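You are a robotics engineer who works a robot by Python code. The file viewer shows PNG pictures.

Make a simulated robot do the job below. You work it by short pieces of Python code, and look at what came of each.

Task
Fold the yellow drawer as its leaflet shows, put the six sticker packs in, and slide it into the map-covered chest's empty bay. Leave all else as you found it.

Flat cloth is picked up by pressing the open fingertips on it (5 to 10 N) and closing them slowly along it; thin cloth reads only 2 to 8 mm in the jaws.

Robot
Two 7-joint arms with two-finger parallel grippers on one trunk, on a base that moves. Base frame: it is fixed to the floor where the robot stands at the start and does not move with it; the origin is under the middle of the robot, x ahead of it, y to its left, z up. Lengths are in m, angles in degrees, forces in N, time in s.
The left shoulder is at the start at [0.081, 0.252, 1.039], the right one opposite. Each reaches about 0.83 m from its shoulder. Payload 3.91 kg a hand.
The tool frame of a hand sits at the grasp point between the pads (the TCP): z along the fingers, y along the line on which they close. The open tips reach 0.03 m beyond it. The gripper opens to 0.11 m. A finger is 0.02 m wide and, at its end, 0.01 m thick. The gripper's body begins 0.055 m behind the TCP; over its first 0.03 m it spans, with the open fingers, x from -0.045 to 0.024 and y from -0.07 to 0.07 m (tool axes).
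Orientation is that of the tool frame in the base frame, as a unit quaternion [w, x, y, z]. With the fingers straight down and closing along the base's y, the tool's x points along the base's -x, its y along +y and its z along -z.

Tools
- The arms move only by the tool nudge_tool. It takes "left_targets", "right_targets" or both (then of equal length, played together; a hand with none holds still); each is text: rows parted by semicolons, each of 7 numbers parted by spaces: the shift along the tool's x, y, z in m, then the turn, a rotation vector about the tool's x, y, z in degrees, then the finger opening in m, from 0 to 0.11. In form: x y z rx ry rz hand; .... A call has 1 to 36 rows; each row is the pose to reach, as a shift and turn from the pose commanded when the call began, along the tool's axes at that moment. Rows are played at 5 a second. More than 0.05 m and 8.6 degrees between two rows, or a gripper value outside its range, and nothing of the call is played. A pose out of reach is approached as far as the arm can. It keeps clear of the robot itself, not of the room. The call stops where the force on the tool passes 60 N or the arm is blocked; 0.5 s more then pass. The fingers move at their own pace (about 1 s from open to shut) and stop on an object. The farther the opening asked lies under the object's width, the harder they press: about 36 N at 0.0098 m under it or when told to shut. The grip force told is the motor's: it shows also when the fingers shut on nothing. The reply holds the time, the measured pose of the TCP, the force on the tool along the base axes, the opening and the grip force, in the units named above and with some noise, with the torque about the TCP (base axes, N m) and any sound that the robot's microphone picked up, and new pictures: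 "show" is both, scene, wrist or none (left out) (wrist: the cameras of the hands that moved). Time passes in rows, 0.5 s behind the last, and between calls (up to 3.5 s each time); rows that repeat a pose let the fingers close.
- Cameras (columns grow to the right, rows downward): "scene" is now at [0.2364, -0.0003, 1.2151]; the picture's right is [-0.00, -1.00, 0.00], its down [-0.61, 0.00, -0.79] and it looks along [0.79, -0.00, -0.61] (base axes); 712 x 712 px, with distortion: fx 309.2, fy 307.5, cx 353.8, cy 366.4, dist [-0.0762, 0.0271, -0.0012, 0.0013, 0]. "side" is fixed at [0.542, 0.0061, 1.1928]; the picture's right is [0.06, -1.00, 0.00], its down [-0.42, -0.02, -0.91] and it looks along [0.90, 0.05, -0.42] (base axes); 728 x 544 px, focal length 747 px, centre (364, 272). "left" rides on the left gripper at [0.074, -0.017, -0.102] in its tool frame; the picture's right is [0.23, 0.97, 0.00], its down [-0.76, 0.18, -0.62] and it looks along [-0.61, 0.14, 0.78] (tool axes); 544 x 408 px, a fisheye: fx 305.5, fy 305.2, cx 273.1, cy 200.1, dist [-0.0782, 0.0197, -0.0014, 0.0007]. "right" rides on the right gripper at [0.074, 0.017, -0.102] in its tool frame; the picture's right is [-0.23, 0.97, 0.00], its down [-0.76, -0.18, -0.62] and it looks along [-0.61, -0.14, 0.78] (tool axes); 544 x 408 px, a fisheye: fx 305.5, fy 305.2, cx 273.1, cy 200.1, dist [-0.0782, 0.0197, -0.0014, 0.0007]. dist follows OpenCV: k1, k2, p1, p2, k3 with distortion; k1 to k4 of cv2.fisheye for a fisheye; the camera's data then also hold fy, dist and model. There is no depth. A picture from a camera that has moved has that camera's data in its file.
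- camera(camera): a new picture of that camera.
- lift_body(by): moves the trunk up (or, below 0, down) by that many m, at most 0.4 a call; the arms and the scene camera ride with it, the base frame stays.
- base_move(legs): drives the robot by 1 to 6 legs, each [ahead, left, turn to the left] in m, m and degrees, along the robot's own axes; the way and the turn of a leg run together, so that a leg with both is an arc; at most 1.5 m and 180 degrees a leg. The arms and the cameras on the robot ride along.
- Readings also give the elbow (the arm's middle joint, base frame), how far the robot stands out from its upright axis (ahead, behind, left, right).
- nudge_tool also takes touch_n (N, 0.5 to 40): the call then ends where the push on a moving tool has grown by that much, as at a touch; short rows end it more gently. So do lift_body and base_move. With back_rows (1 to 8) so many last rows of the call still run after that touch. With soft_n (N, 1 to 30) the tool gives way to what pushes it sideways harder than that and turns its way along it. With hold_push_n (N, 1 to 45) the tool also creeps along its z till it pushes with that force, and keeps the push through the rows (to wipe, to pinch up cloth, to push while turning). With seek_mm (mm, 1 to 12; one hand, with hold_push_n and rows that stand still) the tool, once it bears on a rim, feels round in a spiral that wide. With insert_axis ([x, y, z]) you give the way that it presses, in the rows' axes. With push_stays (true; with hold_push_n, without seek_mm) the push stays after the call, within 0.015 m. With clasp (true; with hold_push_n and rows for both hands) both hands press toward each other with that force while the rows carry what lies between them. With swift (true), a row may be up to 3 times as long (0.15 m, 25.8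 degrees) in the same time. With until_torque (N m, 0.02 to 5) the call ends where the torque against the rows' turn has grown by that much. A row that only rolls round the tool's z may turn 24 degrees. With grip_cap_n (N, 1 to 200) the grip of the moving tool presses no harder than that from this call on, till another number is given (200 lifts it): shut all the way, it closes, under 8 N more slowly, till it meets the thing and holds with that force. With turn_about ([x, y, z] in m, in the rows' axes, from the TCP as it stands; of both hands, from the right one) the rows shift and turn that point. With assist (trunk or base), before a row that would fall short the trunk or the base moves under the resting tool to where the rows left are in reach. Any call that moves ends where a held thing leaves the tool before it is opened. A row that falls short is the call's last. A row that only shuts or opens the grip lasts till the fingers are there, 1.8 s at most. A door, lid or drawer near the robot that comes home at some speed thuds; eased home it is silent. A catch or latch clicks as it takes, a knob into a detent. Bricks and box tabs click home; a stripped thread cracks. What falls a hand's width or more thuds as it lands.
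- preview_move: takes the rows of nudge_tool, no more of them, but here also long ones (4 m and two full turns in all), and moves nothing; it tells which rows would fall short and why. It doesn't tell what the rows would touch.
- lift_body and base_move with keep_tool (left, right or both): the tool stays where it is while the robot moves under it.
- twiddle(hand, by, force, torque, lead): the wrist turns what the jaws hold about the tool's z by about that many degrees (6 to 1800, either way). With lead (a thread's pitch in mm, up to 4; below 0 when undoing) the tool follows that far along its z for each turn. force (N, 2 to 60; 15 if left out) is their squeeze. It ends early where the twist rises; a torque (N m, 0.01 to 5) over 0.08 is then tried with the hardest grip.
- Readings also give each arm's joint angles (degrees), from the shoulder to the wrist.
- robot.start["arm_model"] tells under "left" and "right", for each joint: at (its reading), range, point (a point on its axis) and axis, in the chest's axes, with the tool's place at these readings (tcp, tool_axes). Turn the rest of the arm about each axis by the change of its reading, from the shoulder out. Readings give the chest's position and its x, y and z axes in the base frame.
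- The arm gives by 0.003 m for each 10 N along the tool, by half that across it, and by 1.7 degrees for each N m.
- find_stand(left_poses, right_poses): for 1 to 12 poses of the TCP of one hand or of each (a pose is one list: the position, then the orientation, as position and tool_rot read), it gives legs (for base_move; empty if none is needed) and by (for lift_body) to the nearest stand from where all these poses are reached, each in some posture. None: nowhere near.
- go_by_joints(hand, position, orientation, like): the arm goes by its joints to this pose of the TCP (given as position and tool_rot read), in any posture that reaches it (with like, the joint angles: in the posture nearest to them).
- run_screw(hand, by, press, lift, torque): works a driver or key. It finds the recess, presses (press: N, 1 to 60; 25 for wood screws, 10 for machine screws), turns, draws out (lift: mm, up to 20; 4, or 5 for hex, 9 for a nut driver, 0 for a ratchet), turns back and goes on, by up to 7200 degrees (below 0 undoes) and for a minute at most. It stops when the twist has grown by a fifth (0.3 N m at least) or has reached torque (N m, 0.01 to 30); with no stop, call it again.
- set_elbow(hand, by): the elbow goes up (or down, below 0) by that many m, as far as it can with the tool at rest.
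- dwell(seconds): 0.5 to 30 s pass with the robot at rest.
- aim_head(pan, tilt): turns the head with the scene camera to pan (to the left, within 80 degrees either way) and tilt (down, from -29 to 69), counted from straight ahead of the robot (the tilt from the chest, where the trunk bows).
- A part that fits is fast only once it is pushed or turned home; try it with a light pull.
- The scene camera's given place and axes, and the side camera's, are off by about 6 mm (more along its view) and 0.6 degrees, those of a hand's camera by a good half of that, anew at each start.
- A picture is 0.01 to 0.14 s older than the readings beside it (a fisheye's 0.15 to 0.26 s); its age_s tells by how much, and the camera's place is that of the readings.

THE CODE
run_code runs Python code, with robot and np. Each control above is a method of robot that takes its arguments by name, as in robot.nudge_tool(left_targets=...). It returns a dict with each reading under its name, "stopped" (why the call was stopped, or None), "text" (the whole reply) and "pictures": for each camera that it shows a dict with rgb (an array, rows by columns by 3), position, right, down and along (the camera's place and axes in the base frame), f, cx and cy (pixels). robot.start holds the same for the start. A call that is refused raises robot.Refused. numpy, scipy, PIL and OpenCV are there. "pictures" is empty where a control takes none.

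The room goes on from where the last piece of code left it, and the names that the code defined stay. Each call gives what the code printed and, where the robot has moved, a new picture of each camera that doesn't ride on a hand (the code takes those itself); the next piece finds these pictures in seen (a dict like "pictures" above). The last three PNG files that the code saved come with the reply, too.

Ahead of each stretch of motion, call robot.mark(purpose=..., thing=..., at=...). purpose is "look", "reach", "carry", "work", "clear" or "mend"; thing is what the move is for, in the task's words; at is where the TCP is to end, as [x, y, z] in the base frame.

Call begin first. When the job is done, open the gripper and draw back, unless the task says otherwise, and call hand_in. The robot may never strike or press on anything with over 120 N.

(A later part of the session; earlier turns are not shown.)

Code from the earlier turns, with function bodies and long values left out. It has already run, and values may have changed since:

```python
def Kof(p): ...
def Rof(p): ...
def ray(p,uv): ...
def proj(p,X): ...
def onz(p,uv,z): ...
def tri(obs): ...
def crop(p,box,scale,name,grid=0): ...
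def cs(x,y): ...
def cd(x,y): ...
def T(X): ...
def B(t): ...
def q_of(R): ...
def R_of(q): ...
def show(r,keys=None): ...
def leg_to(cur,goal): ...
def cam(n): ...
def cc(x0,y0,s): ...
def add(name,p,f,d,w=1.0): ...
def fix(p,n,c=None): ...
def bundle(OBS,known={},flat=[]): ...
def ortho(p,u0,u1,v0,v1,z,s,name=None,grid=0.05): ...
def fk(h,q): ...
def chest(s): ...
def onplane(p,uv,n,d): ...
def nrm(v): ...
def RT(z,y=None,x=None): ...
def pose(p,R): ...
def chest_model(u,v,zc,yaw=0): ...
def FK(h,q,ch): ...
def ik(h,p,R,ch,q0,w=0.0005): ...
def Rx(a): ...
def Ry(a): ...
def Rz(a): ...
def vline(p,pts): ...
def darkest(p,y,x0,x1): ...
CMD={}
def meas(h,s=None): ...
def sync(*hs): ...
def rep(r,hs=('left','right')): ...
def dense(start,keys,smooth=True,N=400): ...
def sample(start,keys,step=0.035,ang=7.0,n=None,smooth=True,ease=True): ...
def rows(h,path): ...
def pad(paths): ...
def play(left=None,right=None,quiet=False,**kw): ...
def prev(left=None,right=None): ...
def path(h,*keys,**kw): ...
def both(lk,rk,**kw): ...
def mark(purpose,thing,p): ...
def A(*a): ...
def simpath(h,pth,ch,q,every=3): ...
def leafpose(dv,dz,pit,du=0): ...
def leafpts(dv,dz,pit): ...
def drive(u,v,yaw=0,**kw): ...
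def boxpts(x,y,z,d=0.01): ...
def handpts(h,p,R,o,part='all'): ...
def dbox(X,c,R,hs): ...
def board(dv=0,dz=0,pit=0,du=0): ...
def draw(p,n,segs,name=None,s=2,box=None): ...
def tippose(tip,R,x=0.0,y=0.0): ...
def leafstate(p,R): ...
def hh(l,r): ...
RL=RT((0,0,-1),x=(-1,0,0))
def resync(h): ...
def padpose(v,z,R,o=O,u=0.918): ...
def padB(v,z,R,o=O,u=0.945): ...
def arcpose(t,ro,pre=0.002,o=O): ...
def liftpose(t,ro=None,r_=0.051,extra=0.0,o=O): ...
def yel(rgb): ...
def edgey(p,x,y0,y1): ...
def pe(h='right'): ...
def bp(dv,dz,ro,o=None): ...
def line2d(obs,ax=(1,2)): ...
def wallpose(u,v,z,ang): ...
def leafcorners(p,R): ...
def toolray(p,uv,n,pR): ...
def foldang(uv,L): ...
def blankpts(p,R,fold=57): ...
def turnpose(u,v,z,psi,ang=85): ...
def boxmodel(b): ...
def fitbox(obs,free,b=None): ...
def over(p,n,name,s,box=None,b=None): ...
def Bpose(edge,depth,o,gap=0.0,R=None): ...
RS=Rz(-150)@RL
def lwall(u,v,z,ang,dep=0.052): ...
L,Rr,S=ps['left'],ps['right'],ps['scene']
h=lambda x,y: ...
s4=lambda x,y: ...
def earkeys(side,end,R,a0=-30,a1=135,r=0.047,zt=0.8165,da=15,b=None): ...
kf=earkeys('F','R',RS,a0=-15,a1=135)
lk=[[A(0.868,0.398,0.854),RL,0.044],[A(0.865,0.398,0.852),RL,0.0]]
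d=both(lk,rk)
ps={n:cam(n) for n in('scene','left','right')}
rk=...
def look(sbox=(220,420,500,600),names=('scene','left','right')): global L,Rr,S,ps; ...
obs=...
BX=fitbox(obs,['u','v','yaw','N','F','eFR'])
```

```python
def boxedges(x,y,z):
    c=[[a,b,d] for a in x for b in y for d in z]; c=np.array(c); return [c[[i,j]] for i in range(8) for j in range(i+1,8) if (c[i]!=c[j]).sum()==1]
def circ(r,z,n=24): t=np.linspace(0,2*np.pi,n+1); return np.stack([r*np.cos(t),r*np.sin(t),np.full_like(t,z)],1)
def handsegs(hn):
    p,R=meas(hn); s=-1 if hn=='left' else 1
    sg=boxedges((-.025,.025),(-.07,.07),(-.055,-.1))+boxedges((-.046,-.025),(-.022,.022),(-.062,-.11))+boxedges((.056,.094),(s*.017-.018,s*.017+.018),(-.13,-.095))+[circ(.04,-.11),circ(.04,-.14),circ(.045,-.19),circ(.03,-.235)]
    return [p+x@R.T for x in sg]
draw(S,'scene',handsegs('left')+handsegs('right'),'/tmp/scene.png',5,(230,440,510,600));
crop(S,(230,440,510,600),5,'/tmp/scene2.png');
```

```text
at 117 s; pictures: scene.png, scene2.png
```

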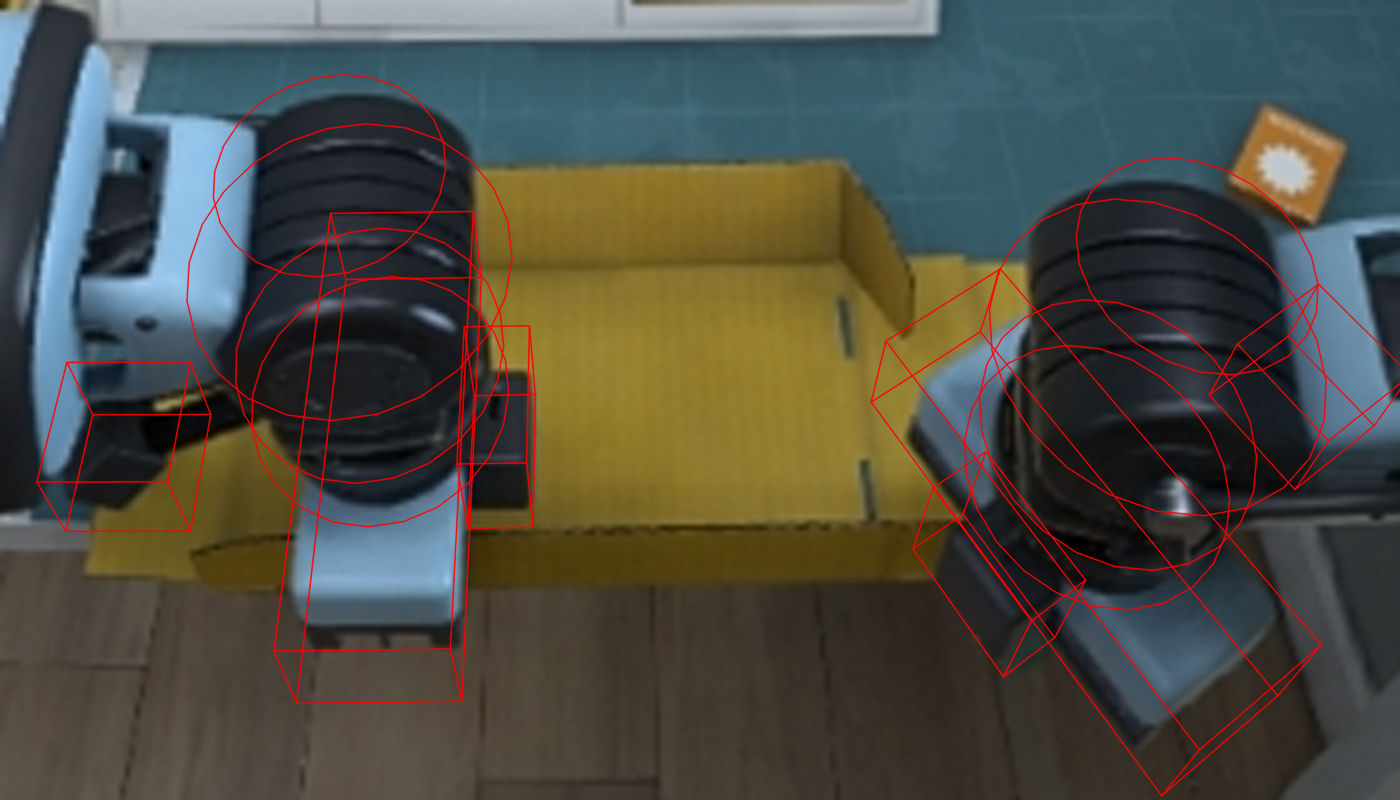

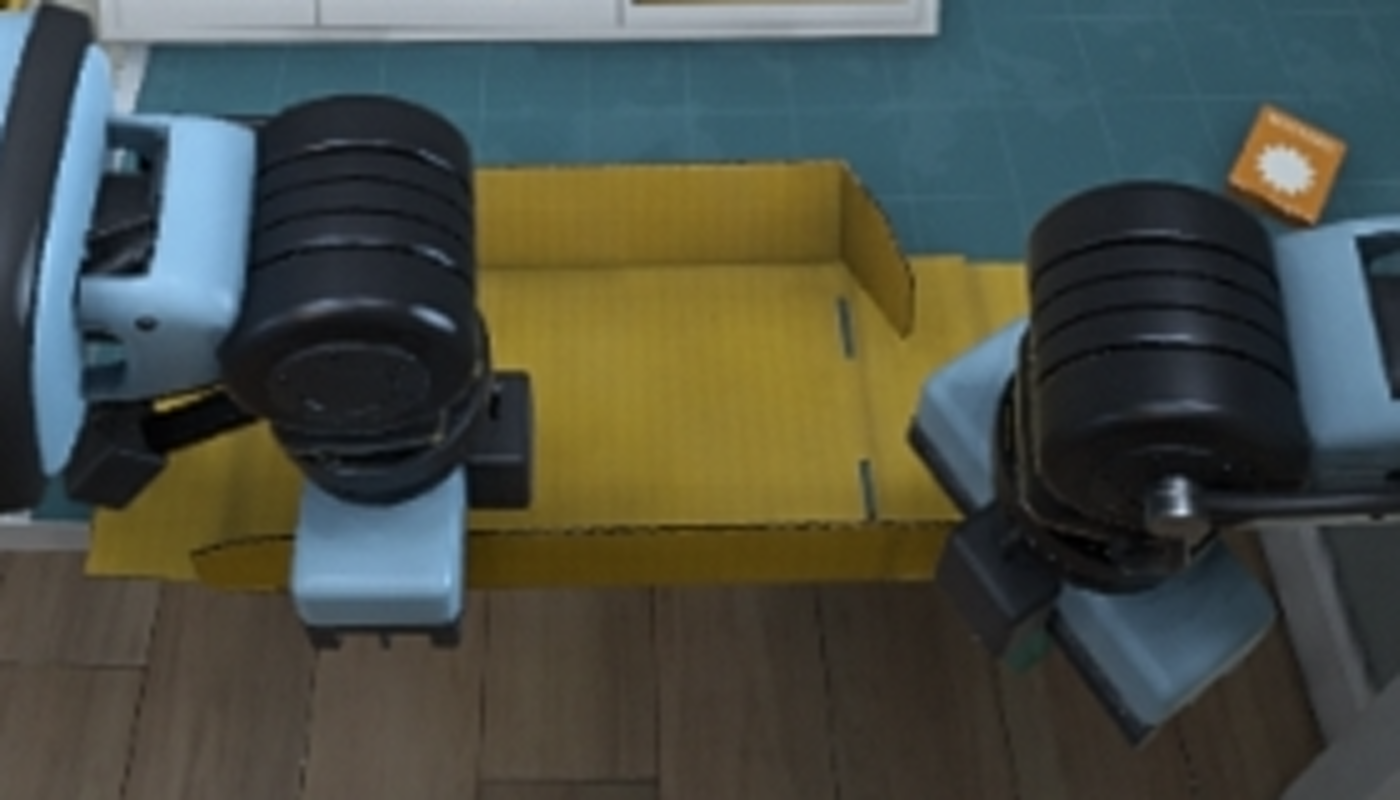

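```python
def cylpts(r,z0,z1): return np.vstack([circ(r,z,28) for z in np.arange(z0,z1-1e-6,-0.01)])
BODY=np.vstack([boxpts((-.025,.025),(-.064,.064),(-.095,-.055),.008),boxpts((-.046,-.025),(-.022,.022),(-.105,-.06),.008),cylpts(.043,-.10,-.24)])
kn=earkeys('N','R',RS,a0=-25,a1=143)
print([round(hh(CMD['left'],k),3) for k in kn[-3:]])
HP=[A(0.992,0.455,0.8037+0.03+0.004),RS,0.0]
print('hold vs left pinch',hh(CMD['left'],HP))
for sd_ in 'NF': print(sd_,[round(hh(k,HP),3) for k in earkeys(sd_,'L',RL)[-4:]])
mark('work','yellow drawer: near right ear',kn[-1][0])
r=play(right=path('right',*kn,step=0.012),show='right' and 'none')
pk=cam('right'); crop(pk,(0,0,544,408),2,'/tmp/r0.png',50)
mark('reach','yellow drawer: floor, to hold it down',HP[0]-A(0,0,0.004))
r=play(right=path('right',[A(0.985,0.445,0.845),RS,0.0],[A(0.987,0.468,0.842),RS,0.0],step=0.015),show='none')
look(names=('scene','right'))
```

```text
[0.058, 0.047, 0.038]
hold vs left pinch 0.04175172063582707
N [0.056, 0.044, 0.033, 0.023]
F [0.054, 0.041, 0.03, 0.021]
t 119.9 stopped: None base [0.9324 0.0492] 0.1 chest z 1.2516
  right [0.9976 0.4249 0.8468] z [-0.  0. -1.] y [ 0.5  -0.87 -0.  ] F [-0.  -0.4 -0.4] M [-0.02  0.01  0.05] open 0.0001 grip 28.1 err [-2.1 -0.3  0.3] 0.3 
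     q [72.0, 23.8, -92.1, 100.3, -118.7, 81.5, 139.3] elbow [1.292 0.341 1.094]
  > right joints allow a turn about the tool's z of: [70.0, -320.0]
t 121.1 stopped: None base [0.9324 0.0492] 0.1 chest z 1.2516
  right [0.9855 0.4666 0.8419] z [-0.  0. -1.] y [ 0.5  -0.87 -0.  ] F [-0.5  0.9 -0.1] M [ 0.01  0.02 -0.01] open 0.0001 grip 28.2 err [-1.5 -1.4 -0.1] 0.3 
     q [73.0, 19.2, -90.6, 89.3, -116.3, 80.2, 132.6] elbow [1.263 0.352 1.095]
  > right joints allow a turn about the tool's z of: [70.0, -310.0]
at 121 s; pictures: scene, side, r0.png, scene.png, right.png
```

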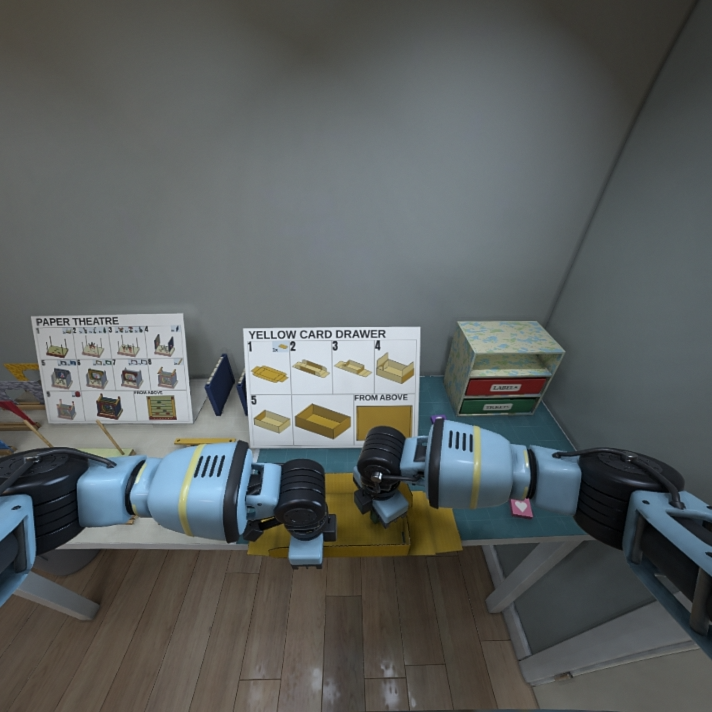

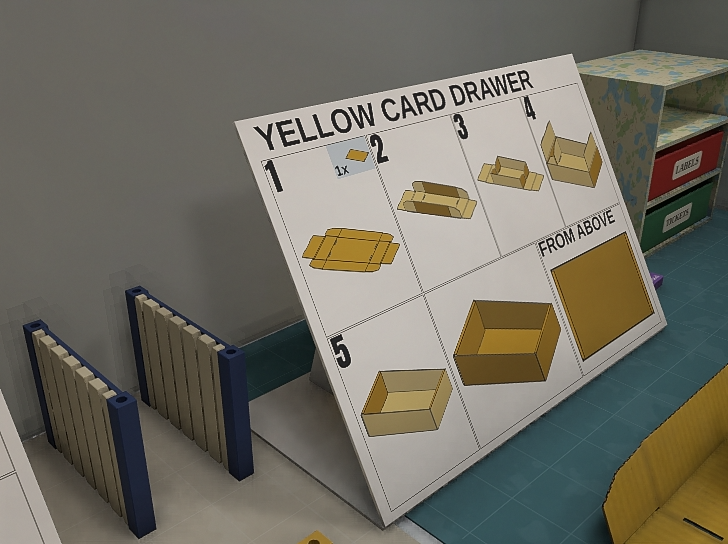

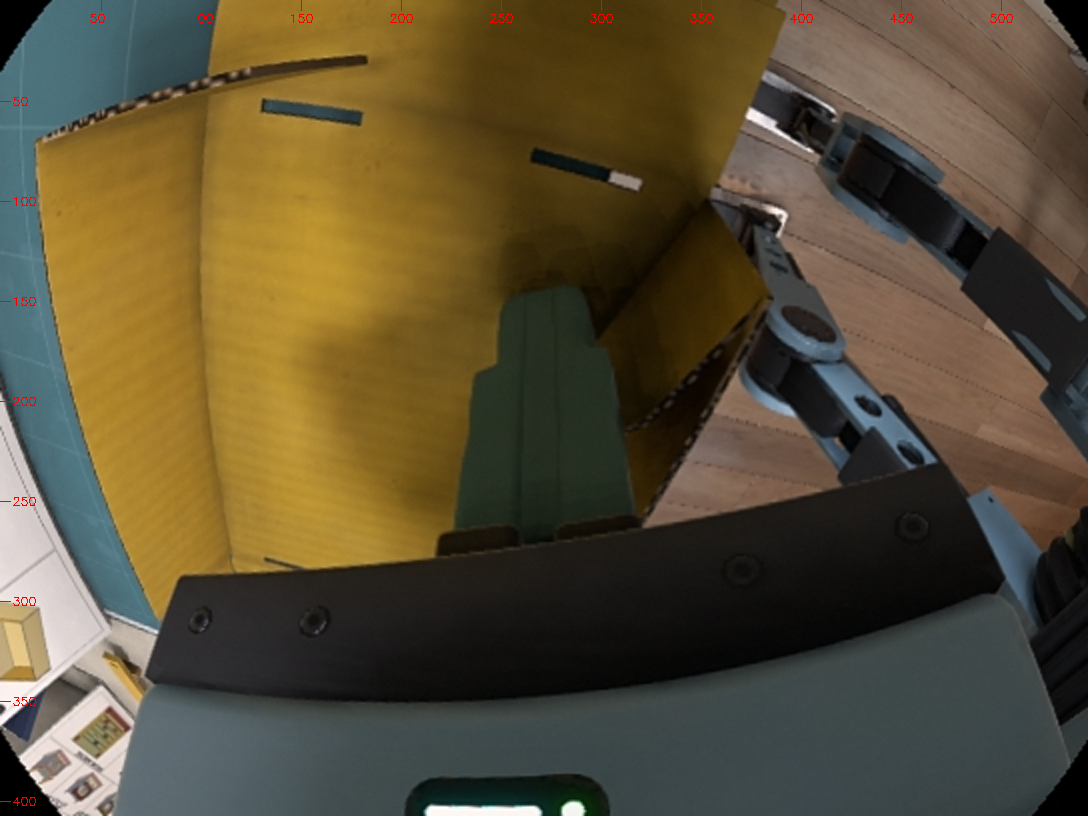

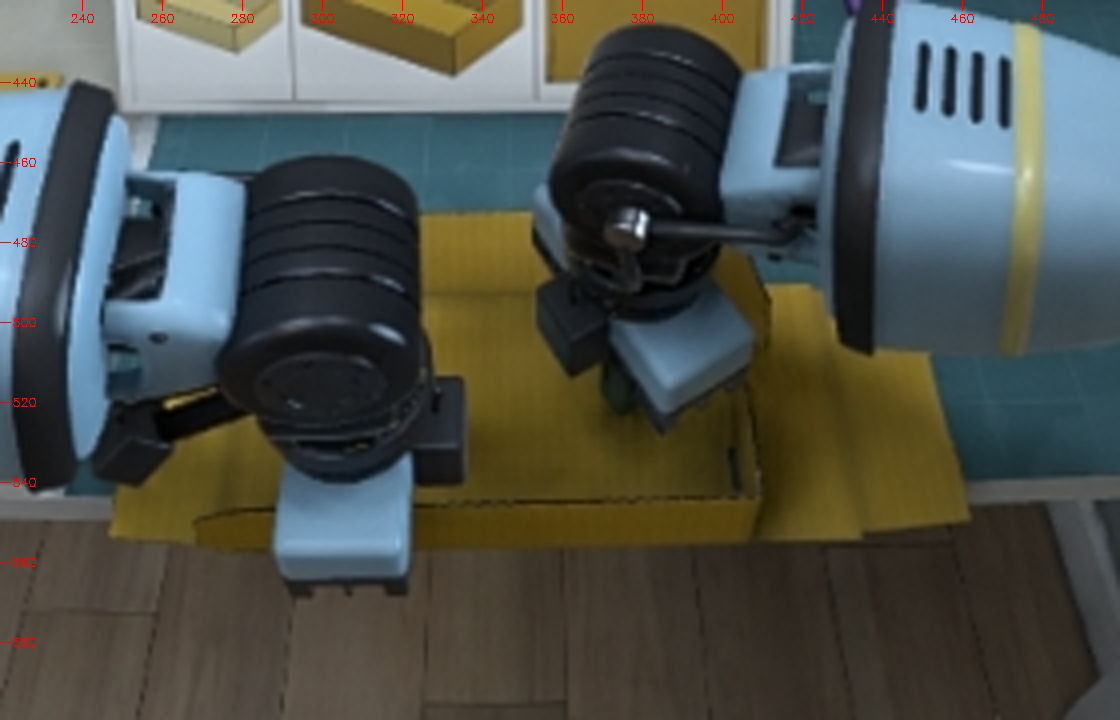

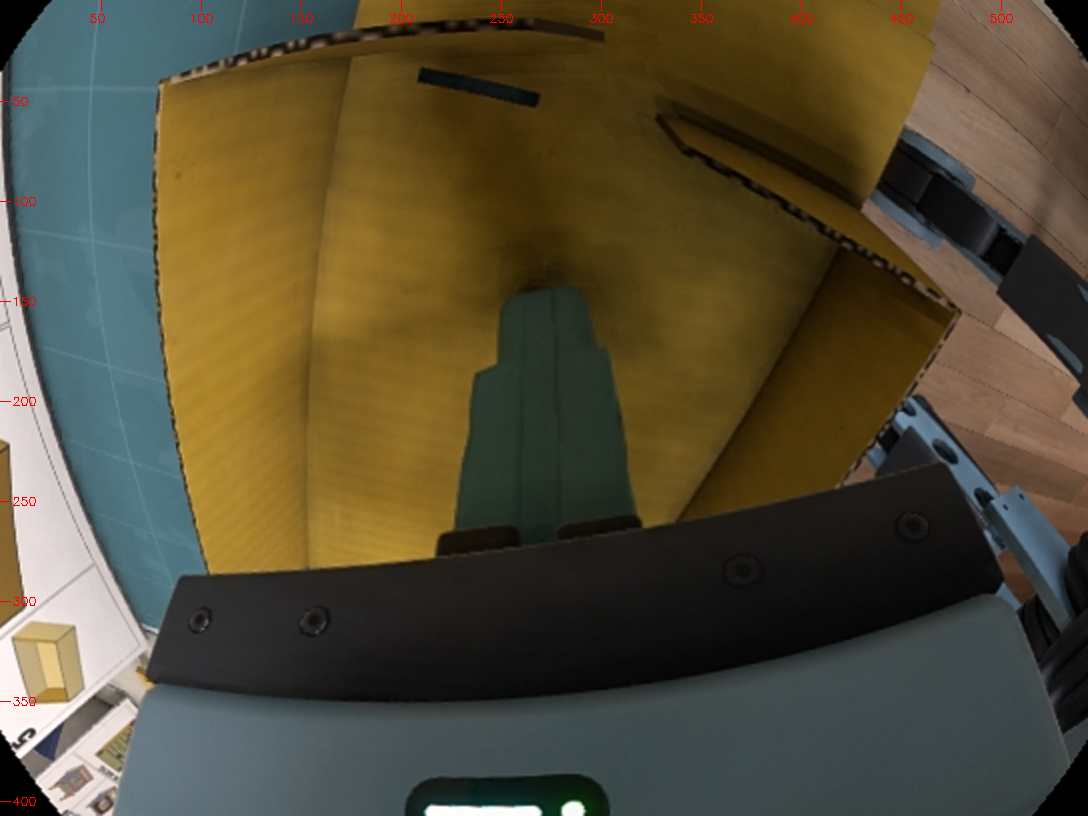

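```python
obs=[(Rr,'right','slotRf',0,h(539,100)),(Rr,'right','slotRf',1,h(420,75)),(Rr,'right','F',2,h(161,82)),(Rr,'right','N',2,h(960,313)),(Rr,'right','eNR',2,h(686,151)),(Rr,'right','eNR',3,h(658,117)),
 (Rr,'right','eNR',(0,1),h(830,236)),(Rr,'right','eFR',2,h(530,22)),(Rr,'right','eFR',3,h(603,37)),(Rr,'right','N',(1,2),h(850,470)),(Rr,'right','F',(1,2),h(200,540))]
BX.update(eNR=88)
BX=fitbox(obs,['u','v','yaw','N','F','eFR','eNR'])
over(Rr,'right','/tmp/right.png',2)
obs=[(pk,'right','slotRf',0,h(362,118)),(pk,'right','slotRf',1,h(262,105)),(pk,'right','slotRn',0,h(532,155)),(pk,'right','slotRn',1,h(642,185)),(pk,'right','N',2,h(768,298)),(pk,'right','eNR',(0,1),h(660,406)),(pk,'right','eNR',(4,5),h(620,305)),(pk,'right','N',(1,2),h(655,500))]
b2=fitbox(obs,['u','v','yaw','N','eNR'],dict(BX,eNR=160)); over(pk,'right','/tmp/r0.png',2,b=b2);
```

```text
{'u': 0.9355, 'v': 0.4626, 'yaw': 0.1414, 'N': 89.711, 'F': 64.7427, 'eFR': 72.7977, 'eNR': 86.7538} res [-0.9 -0.   1.  -0.4  0.1  0.1  0.5  1.4 -1.3 -0.5 -1.2 -0.1 -0.8 -0.3  0.2  0.9 -0.2 -2.4  0.3]
{'u': 0.9349, 'v': 0.4607, 'yaw': 0.4206, 'N': 90.3632, 'eNR': 163.0473} res [-0.4  0.   1.2 -0.   0.2 -0.4 -1.6 -0.1  0.4  0.3 -1.1 -1.1 -0.4]
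at 121 s; pictures: right.png, r0.png
```

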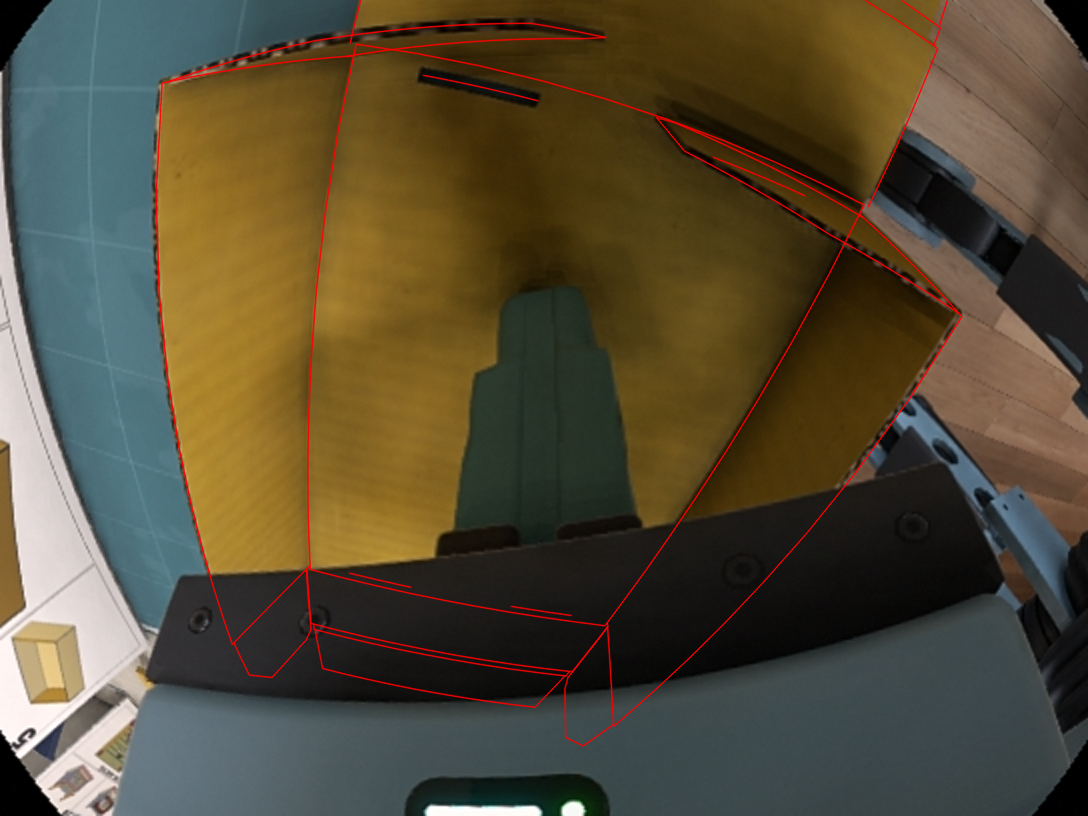

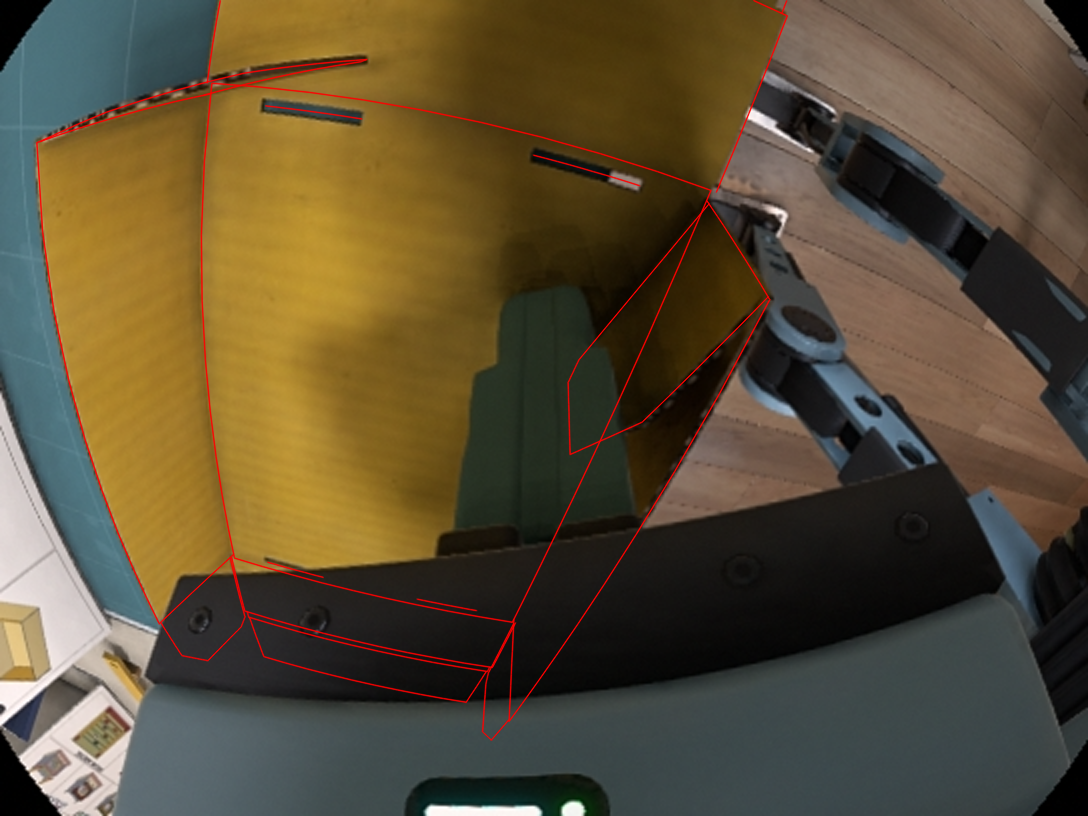

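```python
BX.update(u=0.9365,v=0.4625,yaw=0.2,F=66)
mark('work','yellow drawer: floor, held down',(0.994,0.46,0.8337))
r=play(right=path('right',[A(0.994,0.46,0.8365),RS,0.0]),quiet=True,show='none')
r=play(right=[CMD['right']]*4,hold_push_n=15,push_stays=True,show='none')
mark('reach','yellow drawer: near left ear',(0.79,0.354,0.8465))
p0=CMD['left'][0]
P=[[p0,RL,0.025],[p0+A(-0.003,-0.004,0.008),RL,0.04]]
P+=sample(P[-1],[[A(0.845,0.385,0.895),RL,0.04],[A(0.80,0.356,0.895),RL,0.0],[A(0.79,0.353,0.8465),RL,0.0]],step=0.02)
r=play(left=P,show='none')
print('right F',T(r['right_contact_force']))
look(names=('scene','left'))
```

```text
t 122.8 stopped: None base [0.9324 0.0492] 0.1 chest z 1.2509
  right [0.9924 0.4608 0.8337] z [-0.  0. -1.] y [ 0.5  -0.87 -0.  ] F [ 2.8 -1.9 15.4] M [-0.07 -0.09 -0.02] open 0.0001 grip 27.7 err [-1.6  0.8 -2.8] 0.3 
     q [72.0, 20.4, -91.1, 90.6, -117.4, 79.6, 133.1] elbow [1.272 0.346 1.091]
  > right joints allow a turn about the tool's z of: [70.0, -310.0]
  > left_mean force [0.73, 1.14, 0.87]
  > right_mean force [0.61, -3.12, 13.48]
  > right_still pressing with 15
t 125.9 stopped: None base [0.9324 0.0492] 0.1 chest z 1.2507
  left [0.7918 0.3543 0.848 ] z [-0.   -0.01 -1.  ] y [-0.    1.   -0.01] F [ 0.3  0.4 -0.6] M [0.   0.03 0.01] open 0.0 grip 18.6 err [1.8 1.3 1.5] 0.6 
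     q [74.4, 38.1, -101.0, 119.2, 58.4, -77.8, -3.1] elbow [0.498 0.312 1.119]
  > left joints allow a turn about the tool's z of: [190.0, -210.0]
  > right_still pressing with 15
right F [ 2.6912 -3.5039 13.3   ]
at 126 s; pictures: scene, side, scene.png, left.png
```

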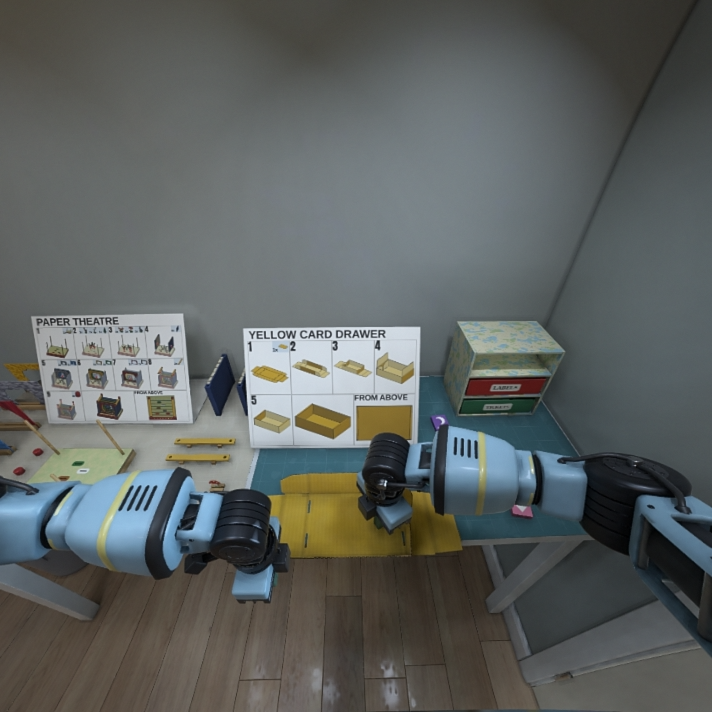

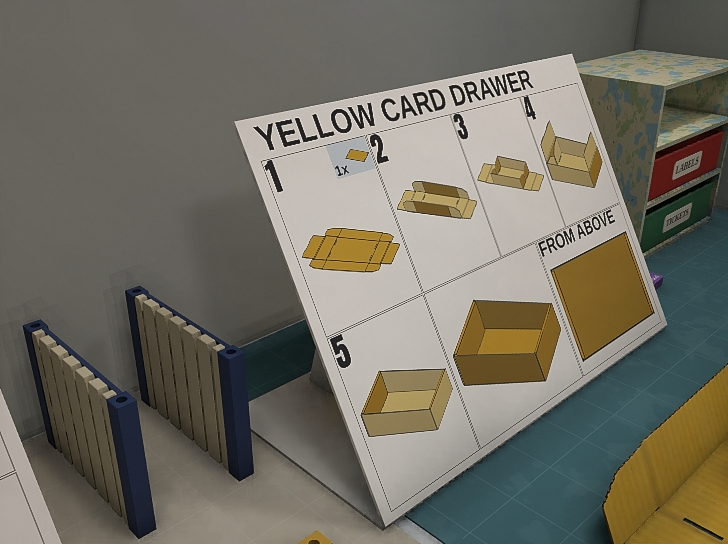

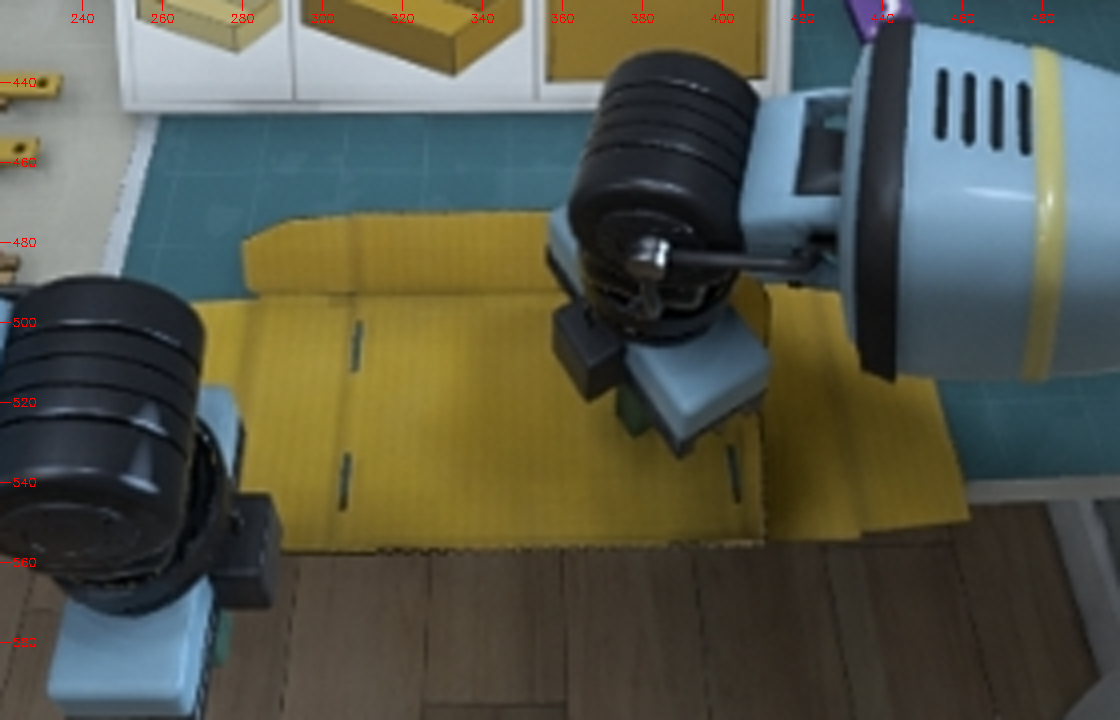

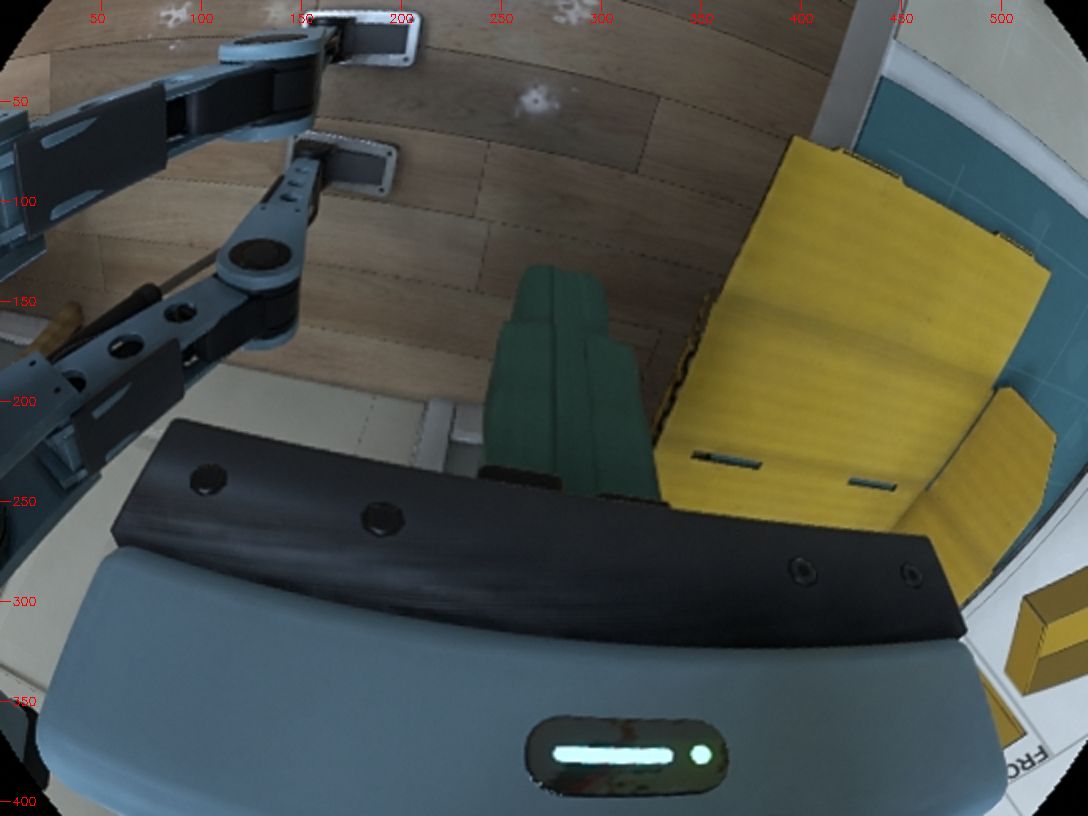

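```python
obs=[(L,'left','slotLn',0,h(761,465)),(L,'left','slotLn',1,h(693,456)),(L,'left','slotLf',0,h(849,481)),(L,'left','slotLf',1,h(895,488)),(L,'left','iL',1,h(793,135)),(L,'left','iL',2,h(1051,270)),(L,'left','eFL',2,h(1055,438)),
 (S,'scene','slotLn',0,s4(346,453)),(S,'scene','slotLn',1,s4(343,511)),(S,'scene','slotLf',0,s4(355,372)),(S,'scene','slotLf',1,s4(358,321)),(S,'scene','slotRn',1,s4(737,502)),(S,'scene','N',(1,2),s4(560,547))]
BX.update(N=70); bl=fitbox(obs,['u','v','yaw','N','F'])
kn=earkeys('N','L',RL,a0=-25,a1=146,b=bl); kf=earkeys('F','L',RL,a0=-20,a1=146,b=bl)
hs=[min(hh(k,CMD['right']) for k in kk[-3:]) for kk in(kn,kf)]; print(hs, kn[-1][0],kf[-1][0])
assert min(hs)>0.012
mark('work','yellow drawer: near left ear',kn[-1][0])
r=play(left=path('left',*kn,step=0.012),show='none')
pk=cam('left'); crop(pk,(0,0,544,408),2,'/tmp/r0.png',50)
mark('reach','yellow drawer: far left ear',(0.792,0.574,0.8465))
lk=[[A(0.878,0.445,0.85),RL,0.0],[A(0.865,0.478,0.872),RL,0.0],[A(0.835,0.52,0.895),RL,0.0],[A(0.80,0.568,0.893),RL,0.0],[A(0.792,0.574,0.8465),RL,0.0]]
r=play(left=path('left',*lk,step=0.025),show='none')
look(names=('scene','left'))
```

```text
{'u': 0.9402, 'v': 0.4637, 'yaw': 0.2031, 'N': 68.3501, 'F': 83.0813} res [-0.2  1.9  0.3  0.6  0.6  1.3  0.8  1.6 -2.4 -3.3  3.1  2.  -0.3  1.7 -1.  -0.3 -1.5 -0.8 -1.3 -0.6 -1.   0.3 -0.4 -0.7 -0. ]
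[0.018841393942946108, 0.01286287629296593] [0.8803 0.4237 0.8465] [0.88   0.5032 0.8465]
t 129.3 stopped: None base [0.9324 0.0492] 0.1 chest z 1.2505
  left [0.8822 0.4237 0.8457] z [-0.   -0.01 -1.  ] y [-0.01  1.   -0.01] F [-0.8  0.5  0.1] M [-0.01  0.01  0.01] open 0.0 grip 18.8 err [ 1.9 -0.  -0.8] 0.5 
     q [76.3, 20.4, -97.1, 98.1, 64.9, -78.7, -8.0] elbow [0.592 0.356 1.109]
  > left joints allow a turn about the tool's z of: [150.0, -160.0]
  > right_still pressing with 15
t 132.1 stopped: None base [0.9324 0.0492] 0.1 chest z 1.2501
  left [0.7912 0.5752 0.846 ] z [-0.   -0.01 -1.  ] y [-0.    1.   -0.01] F [-0.5 -0.3  0.9] M [-0.02 -0.02  0.  ] open 0.0 grip 18.9 err [-0.8  1.2 -0.5] 0.5 
     q [80.0, 21.0, -92.7, 67.9, 75.6, -73.9, -40.3] elbow [0.587 0.364 1.13 ]
  > left joints allow a turn about the tool's z of: [130.0, -220.0]
  > right_still pressing with 15
at 132 s; pictures: scene, side, r0.png, scene.png, left.png
```

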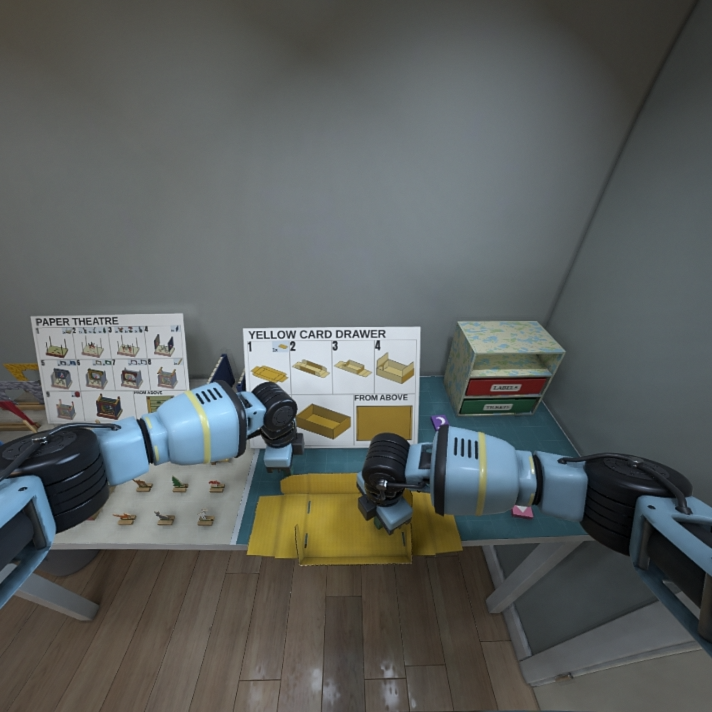

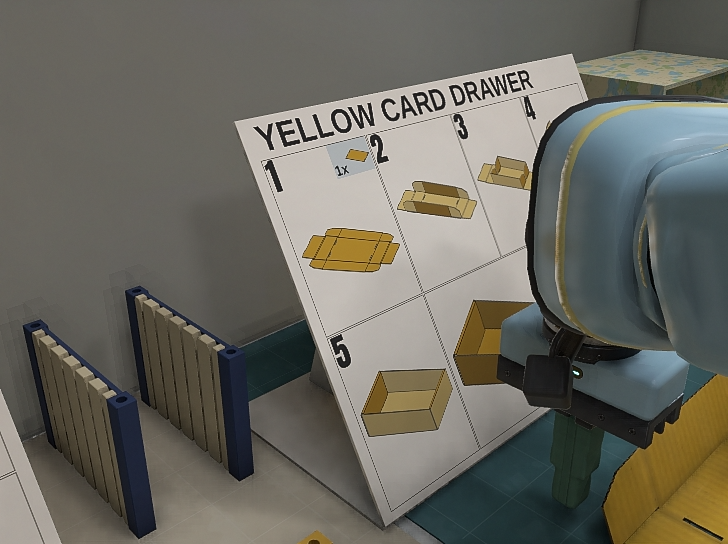

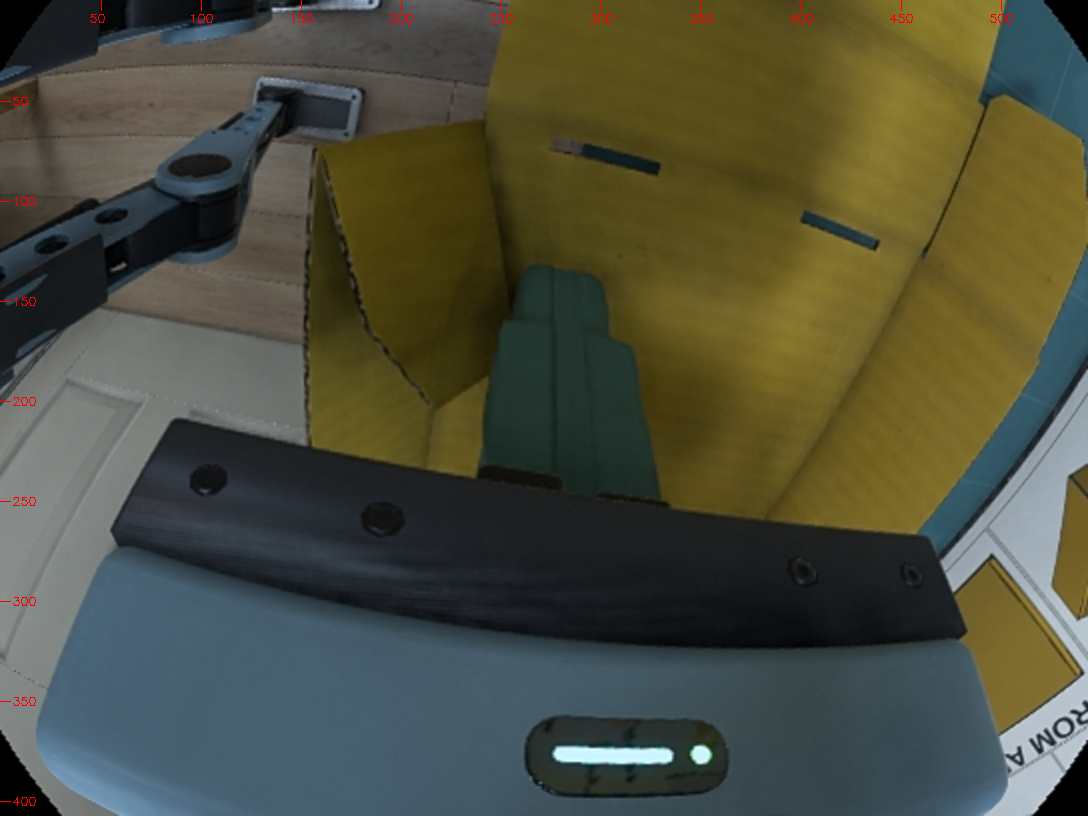

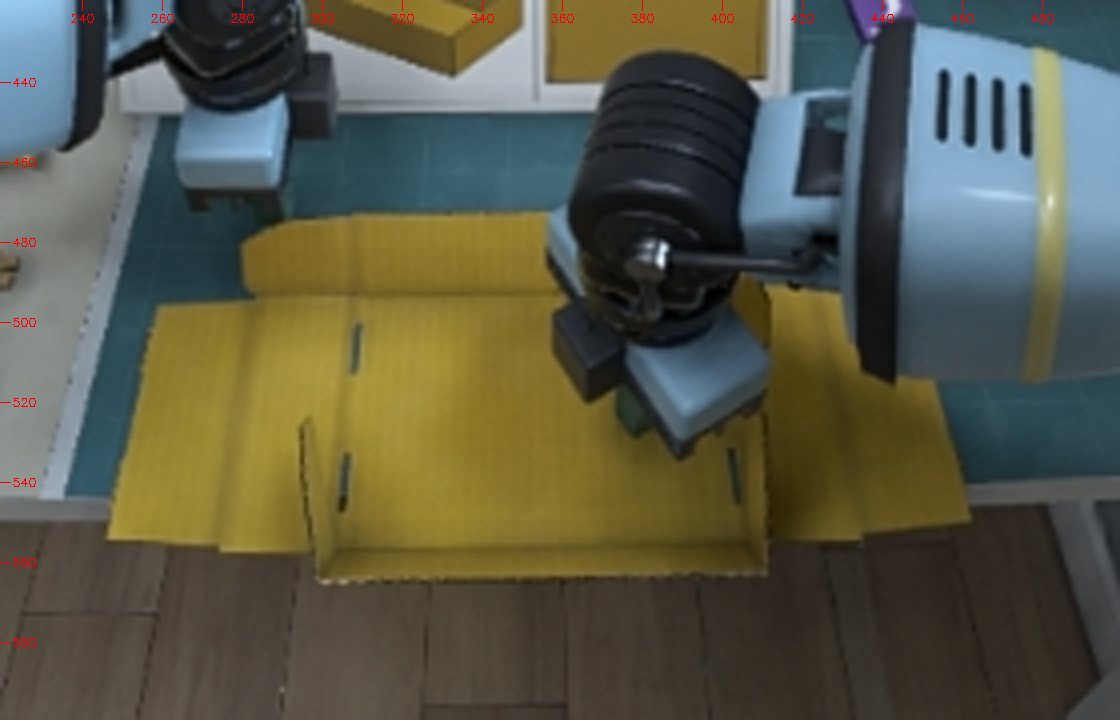

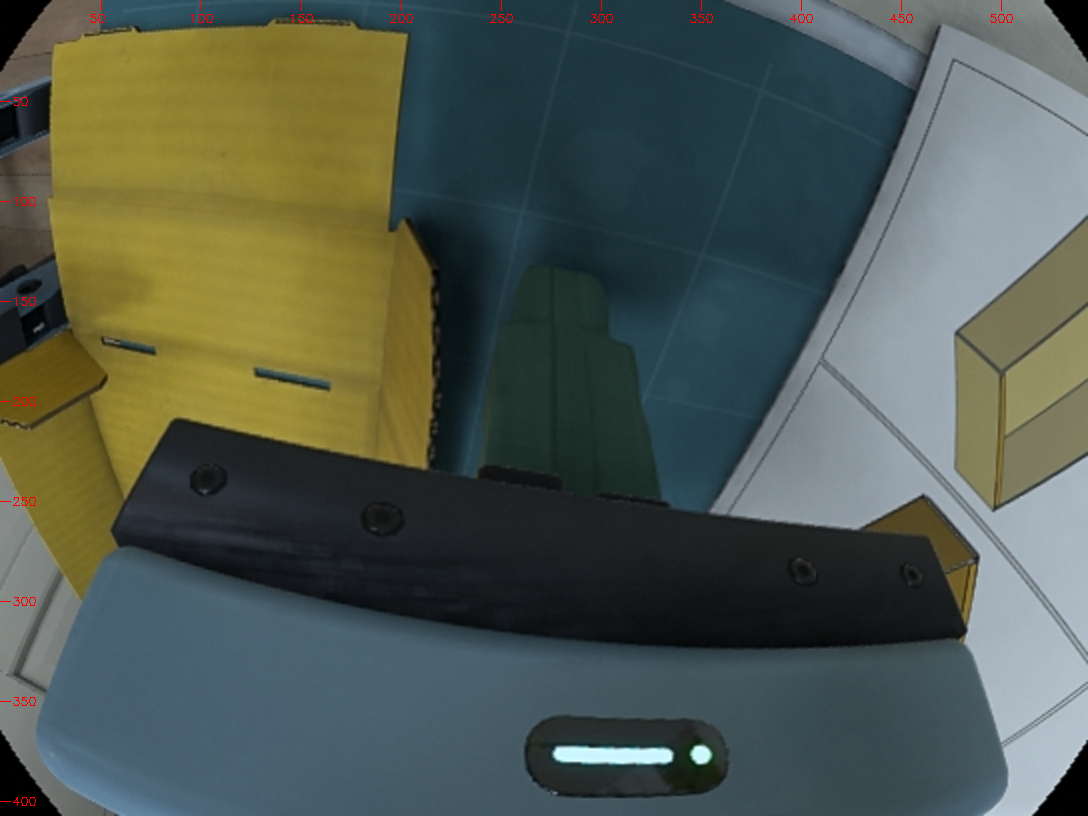

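```python
obs=[(S,'scene','slotLn',0,s4(346,453)),(S,'scene','slotLn',1,s4(343,511)),(S,'scene','slotLf',0,s4(355,373)),(S,'scene','slotLf',1,s4(358,323)),(S,'scene','slotRn',1,s4(738,503)),(S,'scene','slotRn',0,s4(732,449)),
 (S,'scene','N',1,s4(319,581)),(S,'scene','N',2,s4(768,574)),(S,'scene','F',1,s4(352,214)),(S,'scene','eNL',3,s4(308,420)),
 (L,'left','slotLn',0,h(155,351)),(L,'left','slotLn',1,h(103,340)),(L,'left','slotLf',0,h(255,373)),(L,'left','slotLf',1,h(330,386)),(L,'left','eNL',2,h(30,426)),(L,'left','eNL',3,h(106,382)),(L,'left','F',(1,2),h(432,455)),(L,'left','N',(1,2),h(40,535))]
BX.update(N=58,eNL=75); BX=fitbox(obs,['u','v','yaw','N','F','eNL'])
over(S,'scene','/tmp/scene.png',4,(220,420,500,600)); over(L,'left','/tmp/left.png',2)
obs=[(pk,'left','slotLn',0,h(659,169)),(pk,'left','slotLn',1,h(553,144)),(pk,'left','slotLf',0,h(803,216)),(pk,'left','slotLf',1,h(878,245)),(pk,'left','N',1,h(317,148)),(pk,'left','eNL',2,h(366,328)),(pk,'left','eNL',3,h(434,408)),(pk,'left','N',(1,2),h(308,420))]
b2=fitbox(obs,['u','v','yaw','N','eNL'],dict(BX,eNL=150)); over(pk,'left','/tmp/r0.png',2,b=b2);
```

```text
{'u': 0.9404, 'v': 0.4642, 'yaw': -0.4072, 'N': 60.3859, 'F': 65.6412, 'eNL': 77.0031} res [-1.  -0.6 -1.7 -1.1 -1.2 -1.1 -0.7 -0.6 -0.6 -0.1 -0.9 -0.5 -2.2 -3.3 -1.  -2.7 -0.5 -1.  -1.5 -2.9 -1.2  1.  -1.7  0.6 -0.5  1.1 -0.9  2.4 -0.6  0.9 -1.6
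  0.1 -0.1 -3. ]
{'u': 0.9407, 'v': 0.4664, 'yaw': 0.4792, 'N': 51.1781, 'eNL': 177.6046} res [  3.6   1.6   4.    0.9   4.    1.8   2.8   1.8  -6.8  -0.3  -4.8  27.8   3.1 -30.8  -4.2]
at 132 s; pictures: scene.png, left.png, r0.png
```

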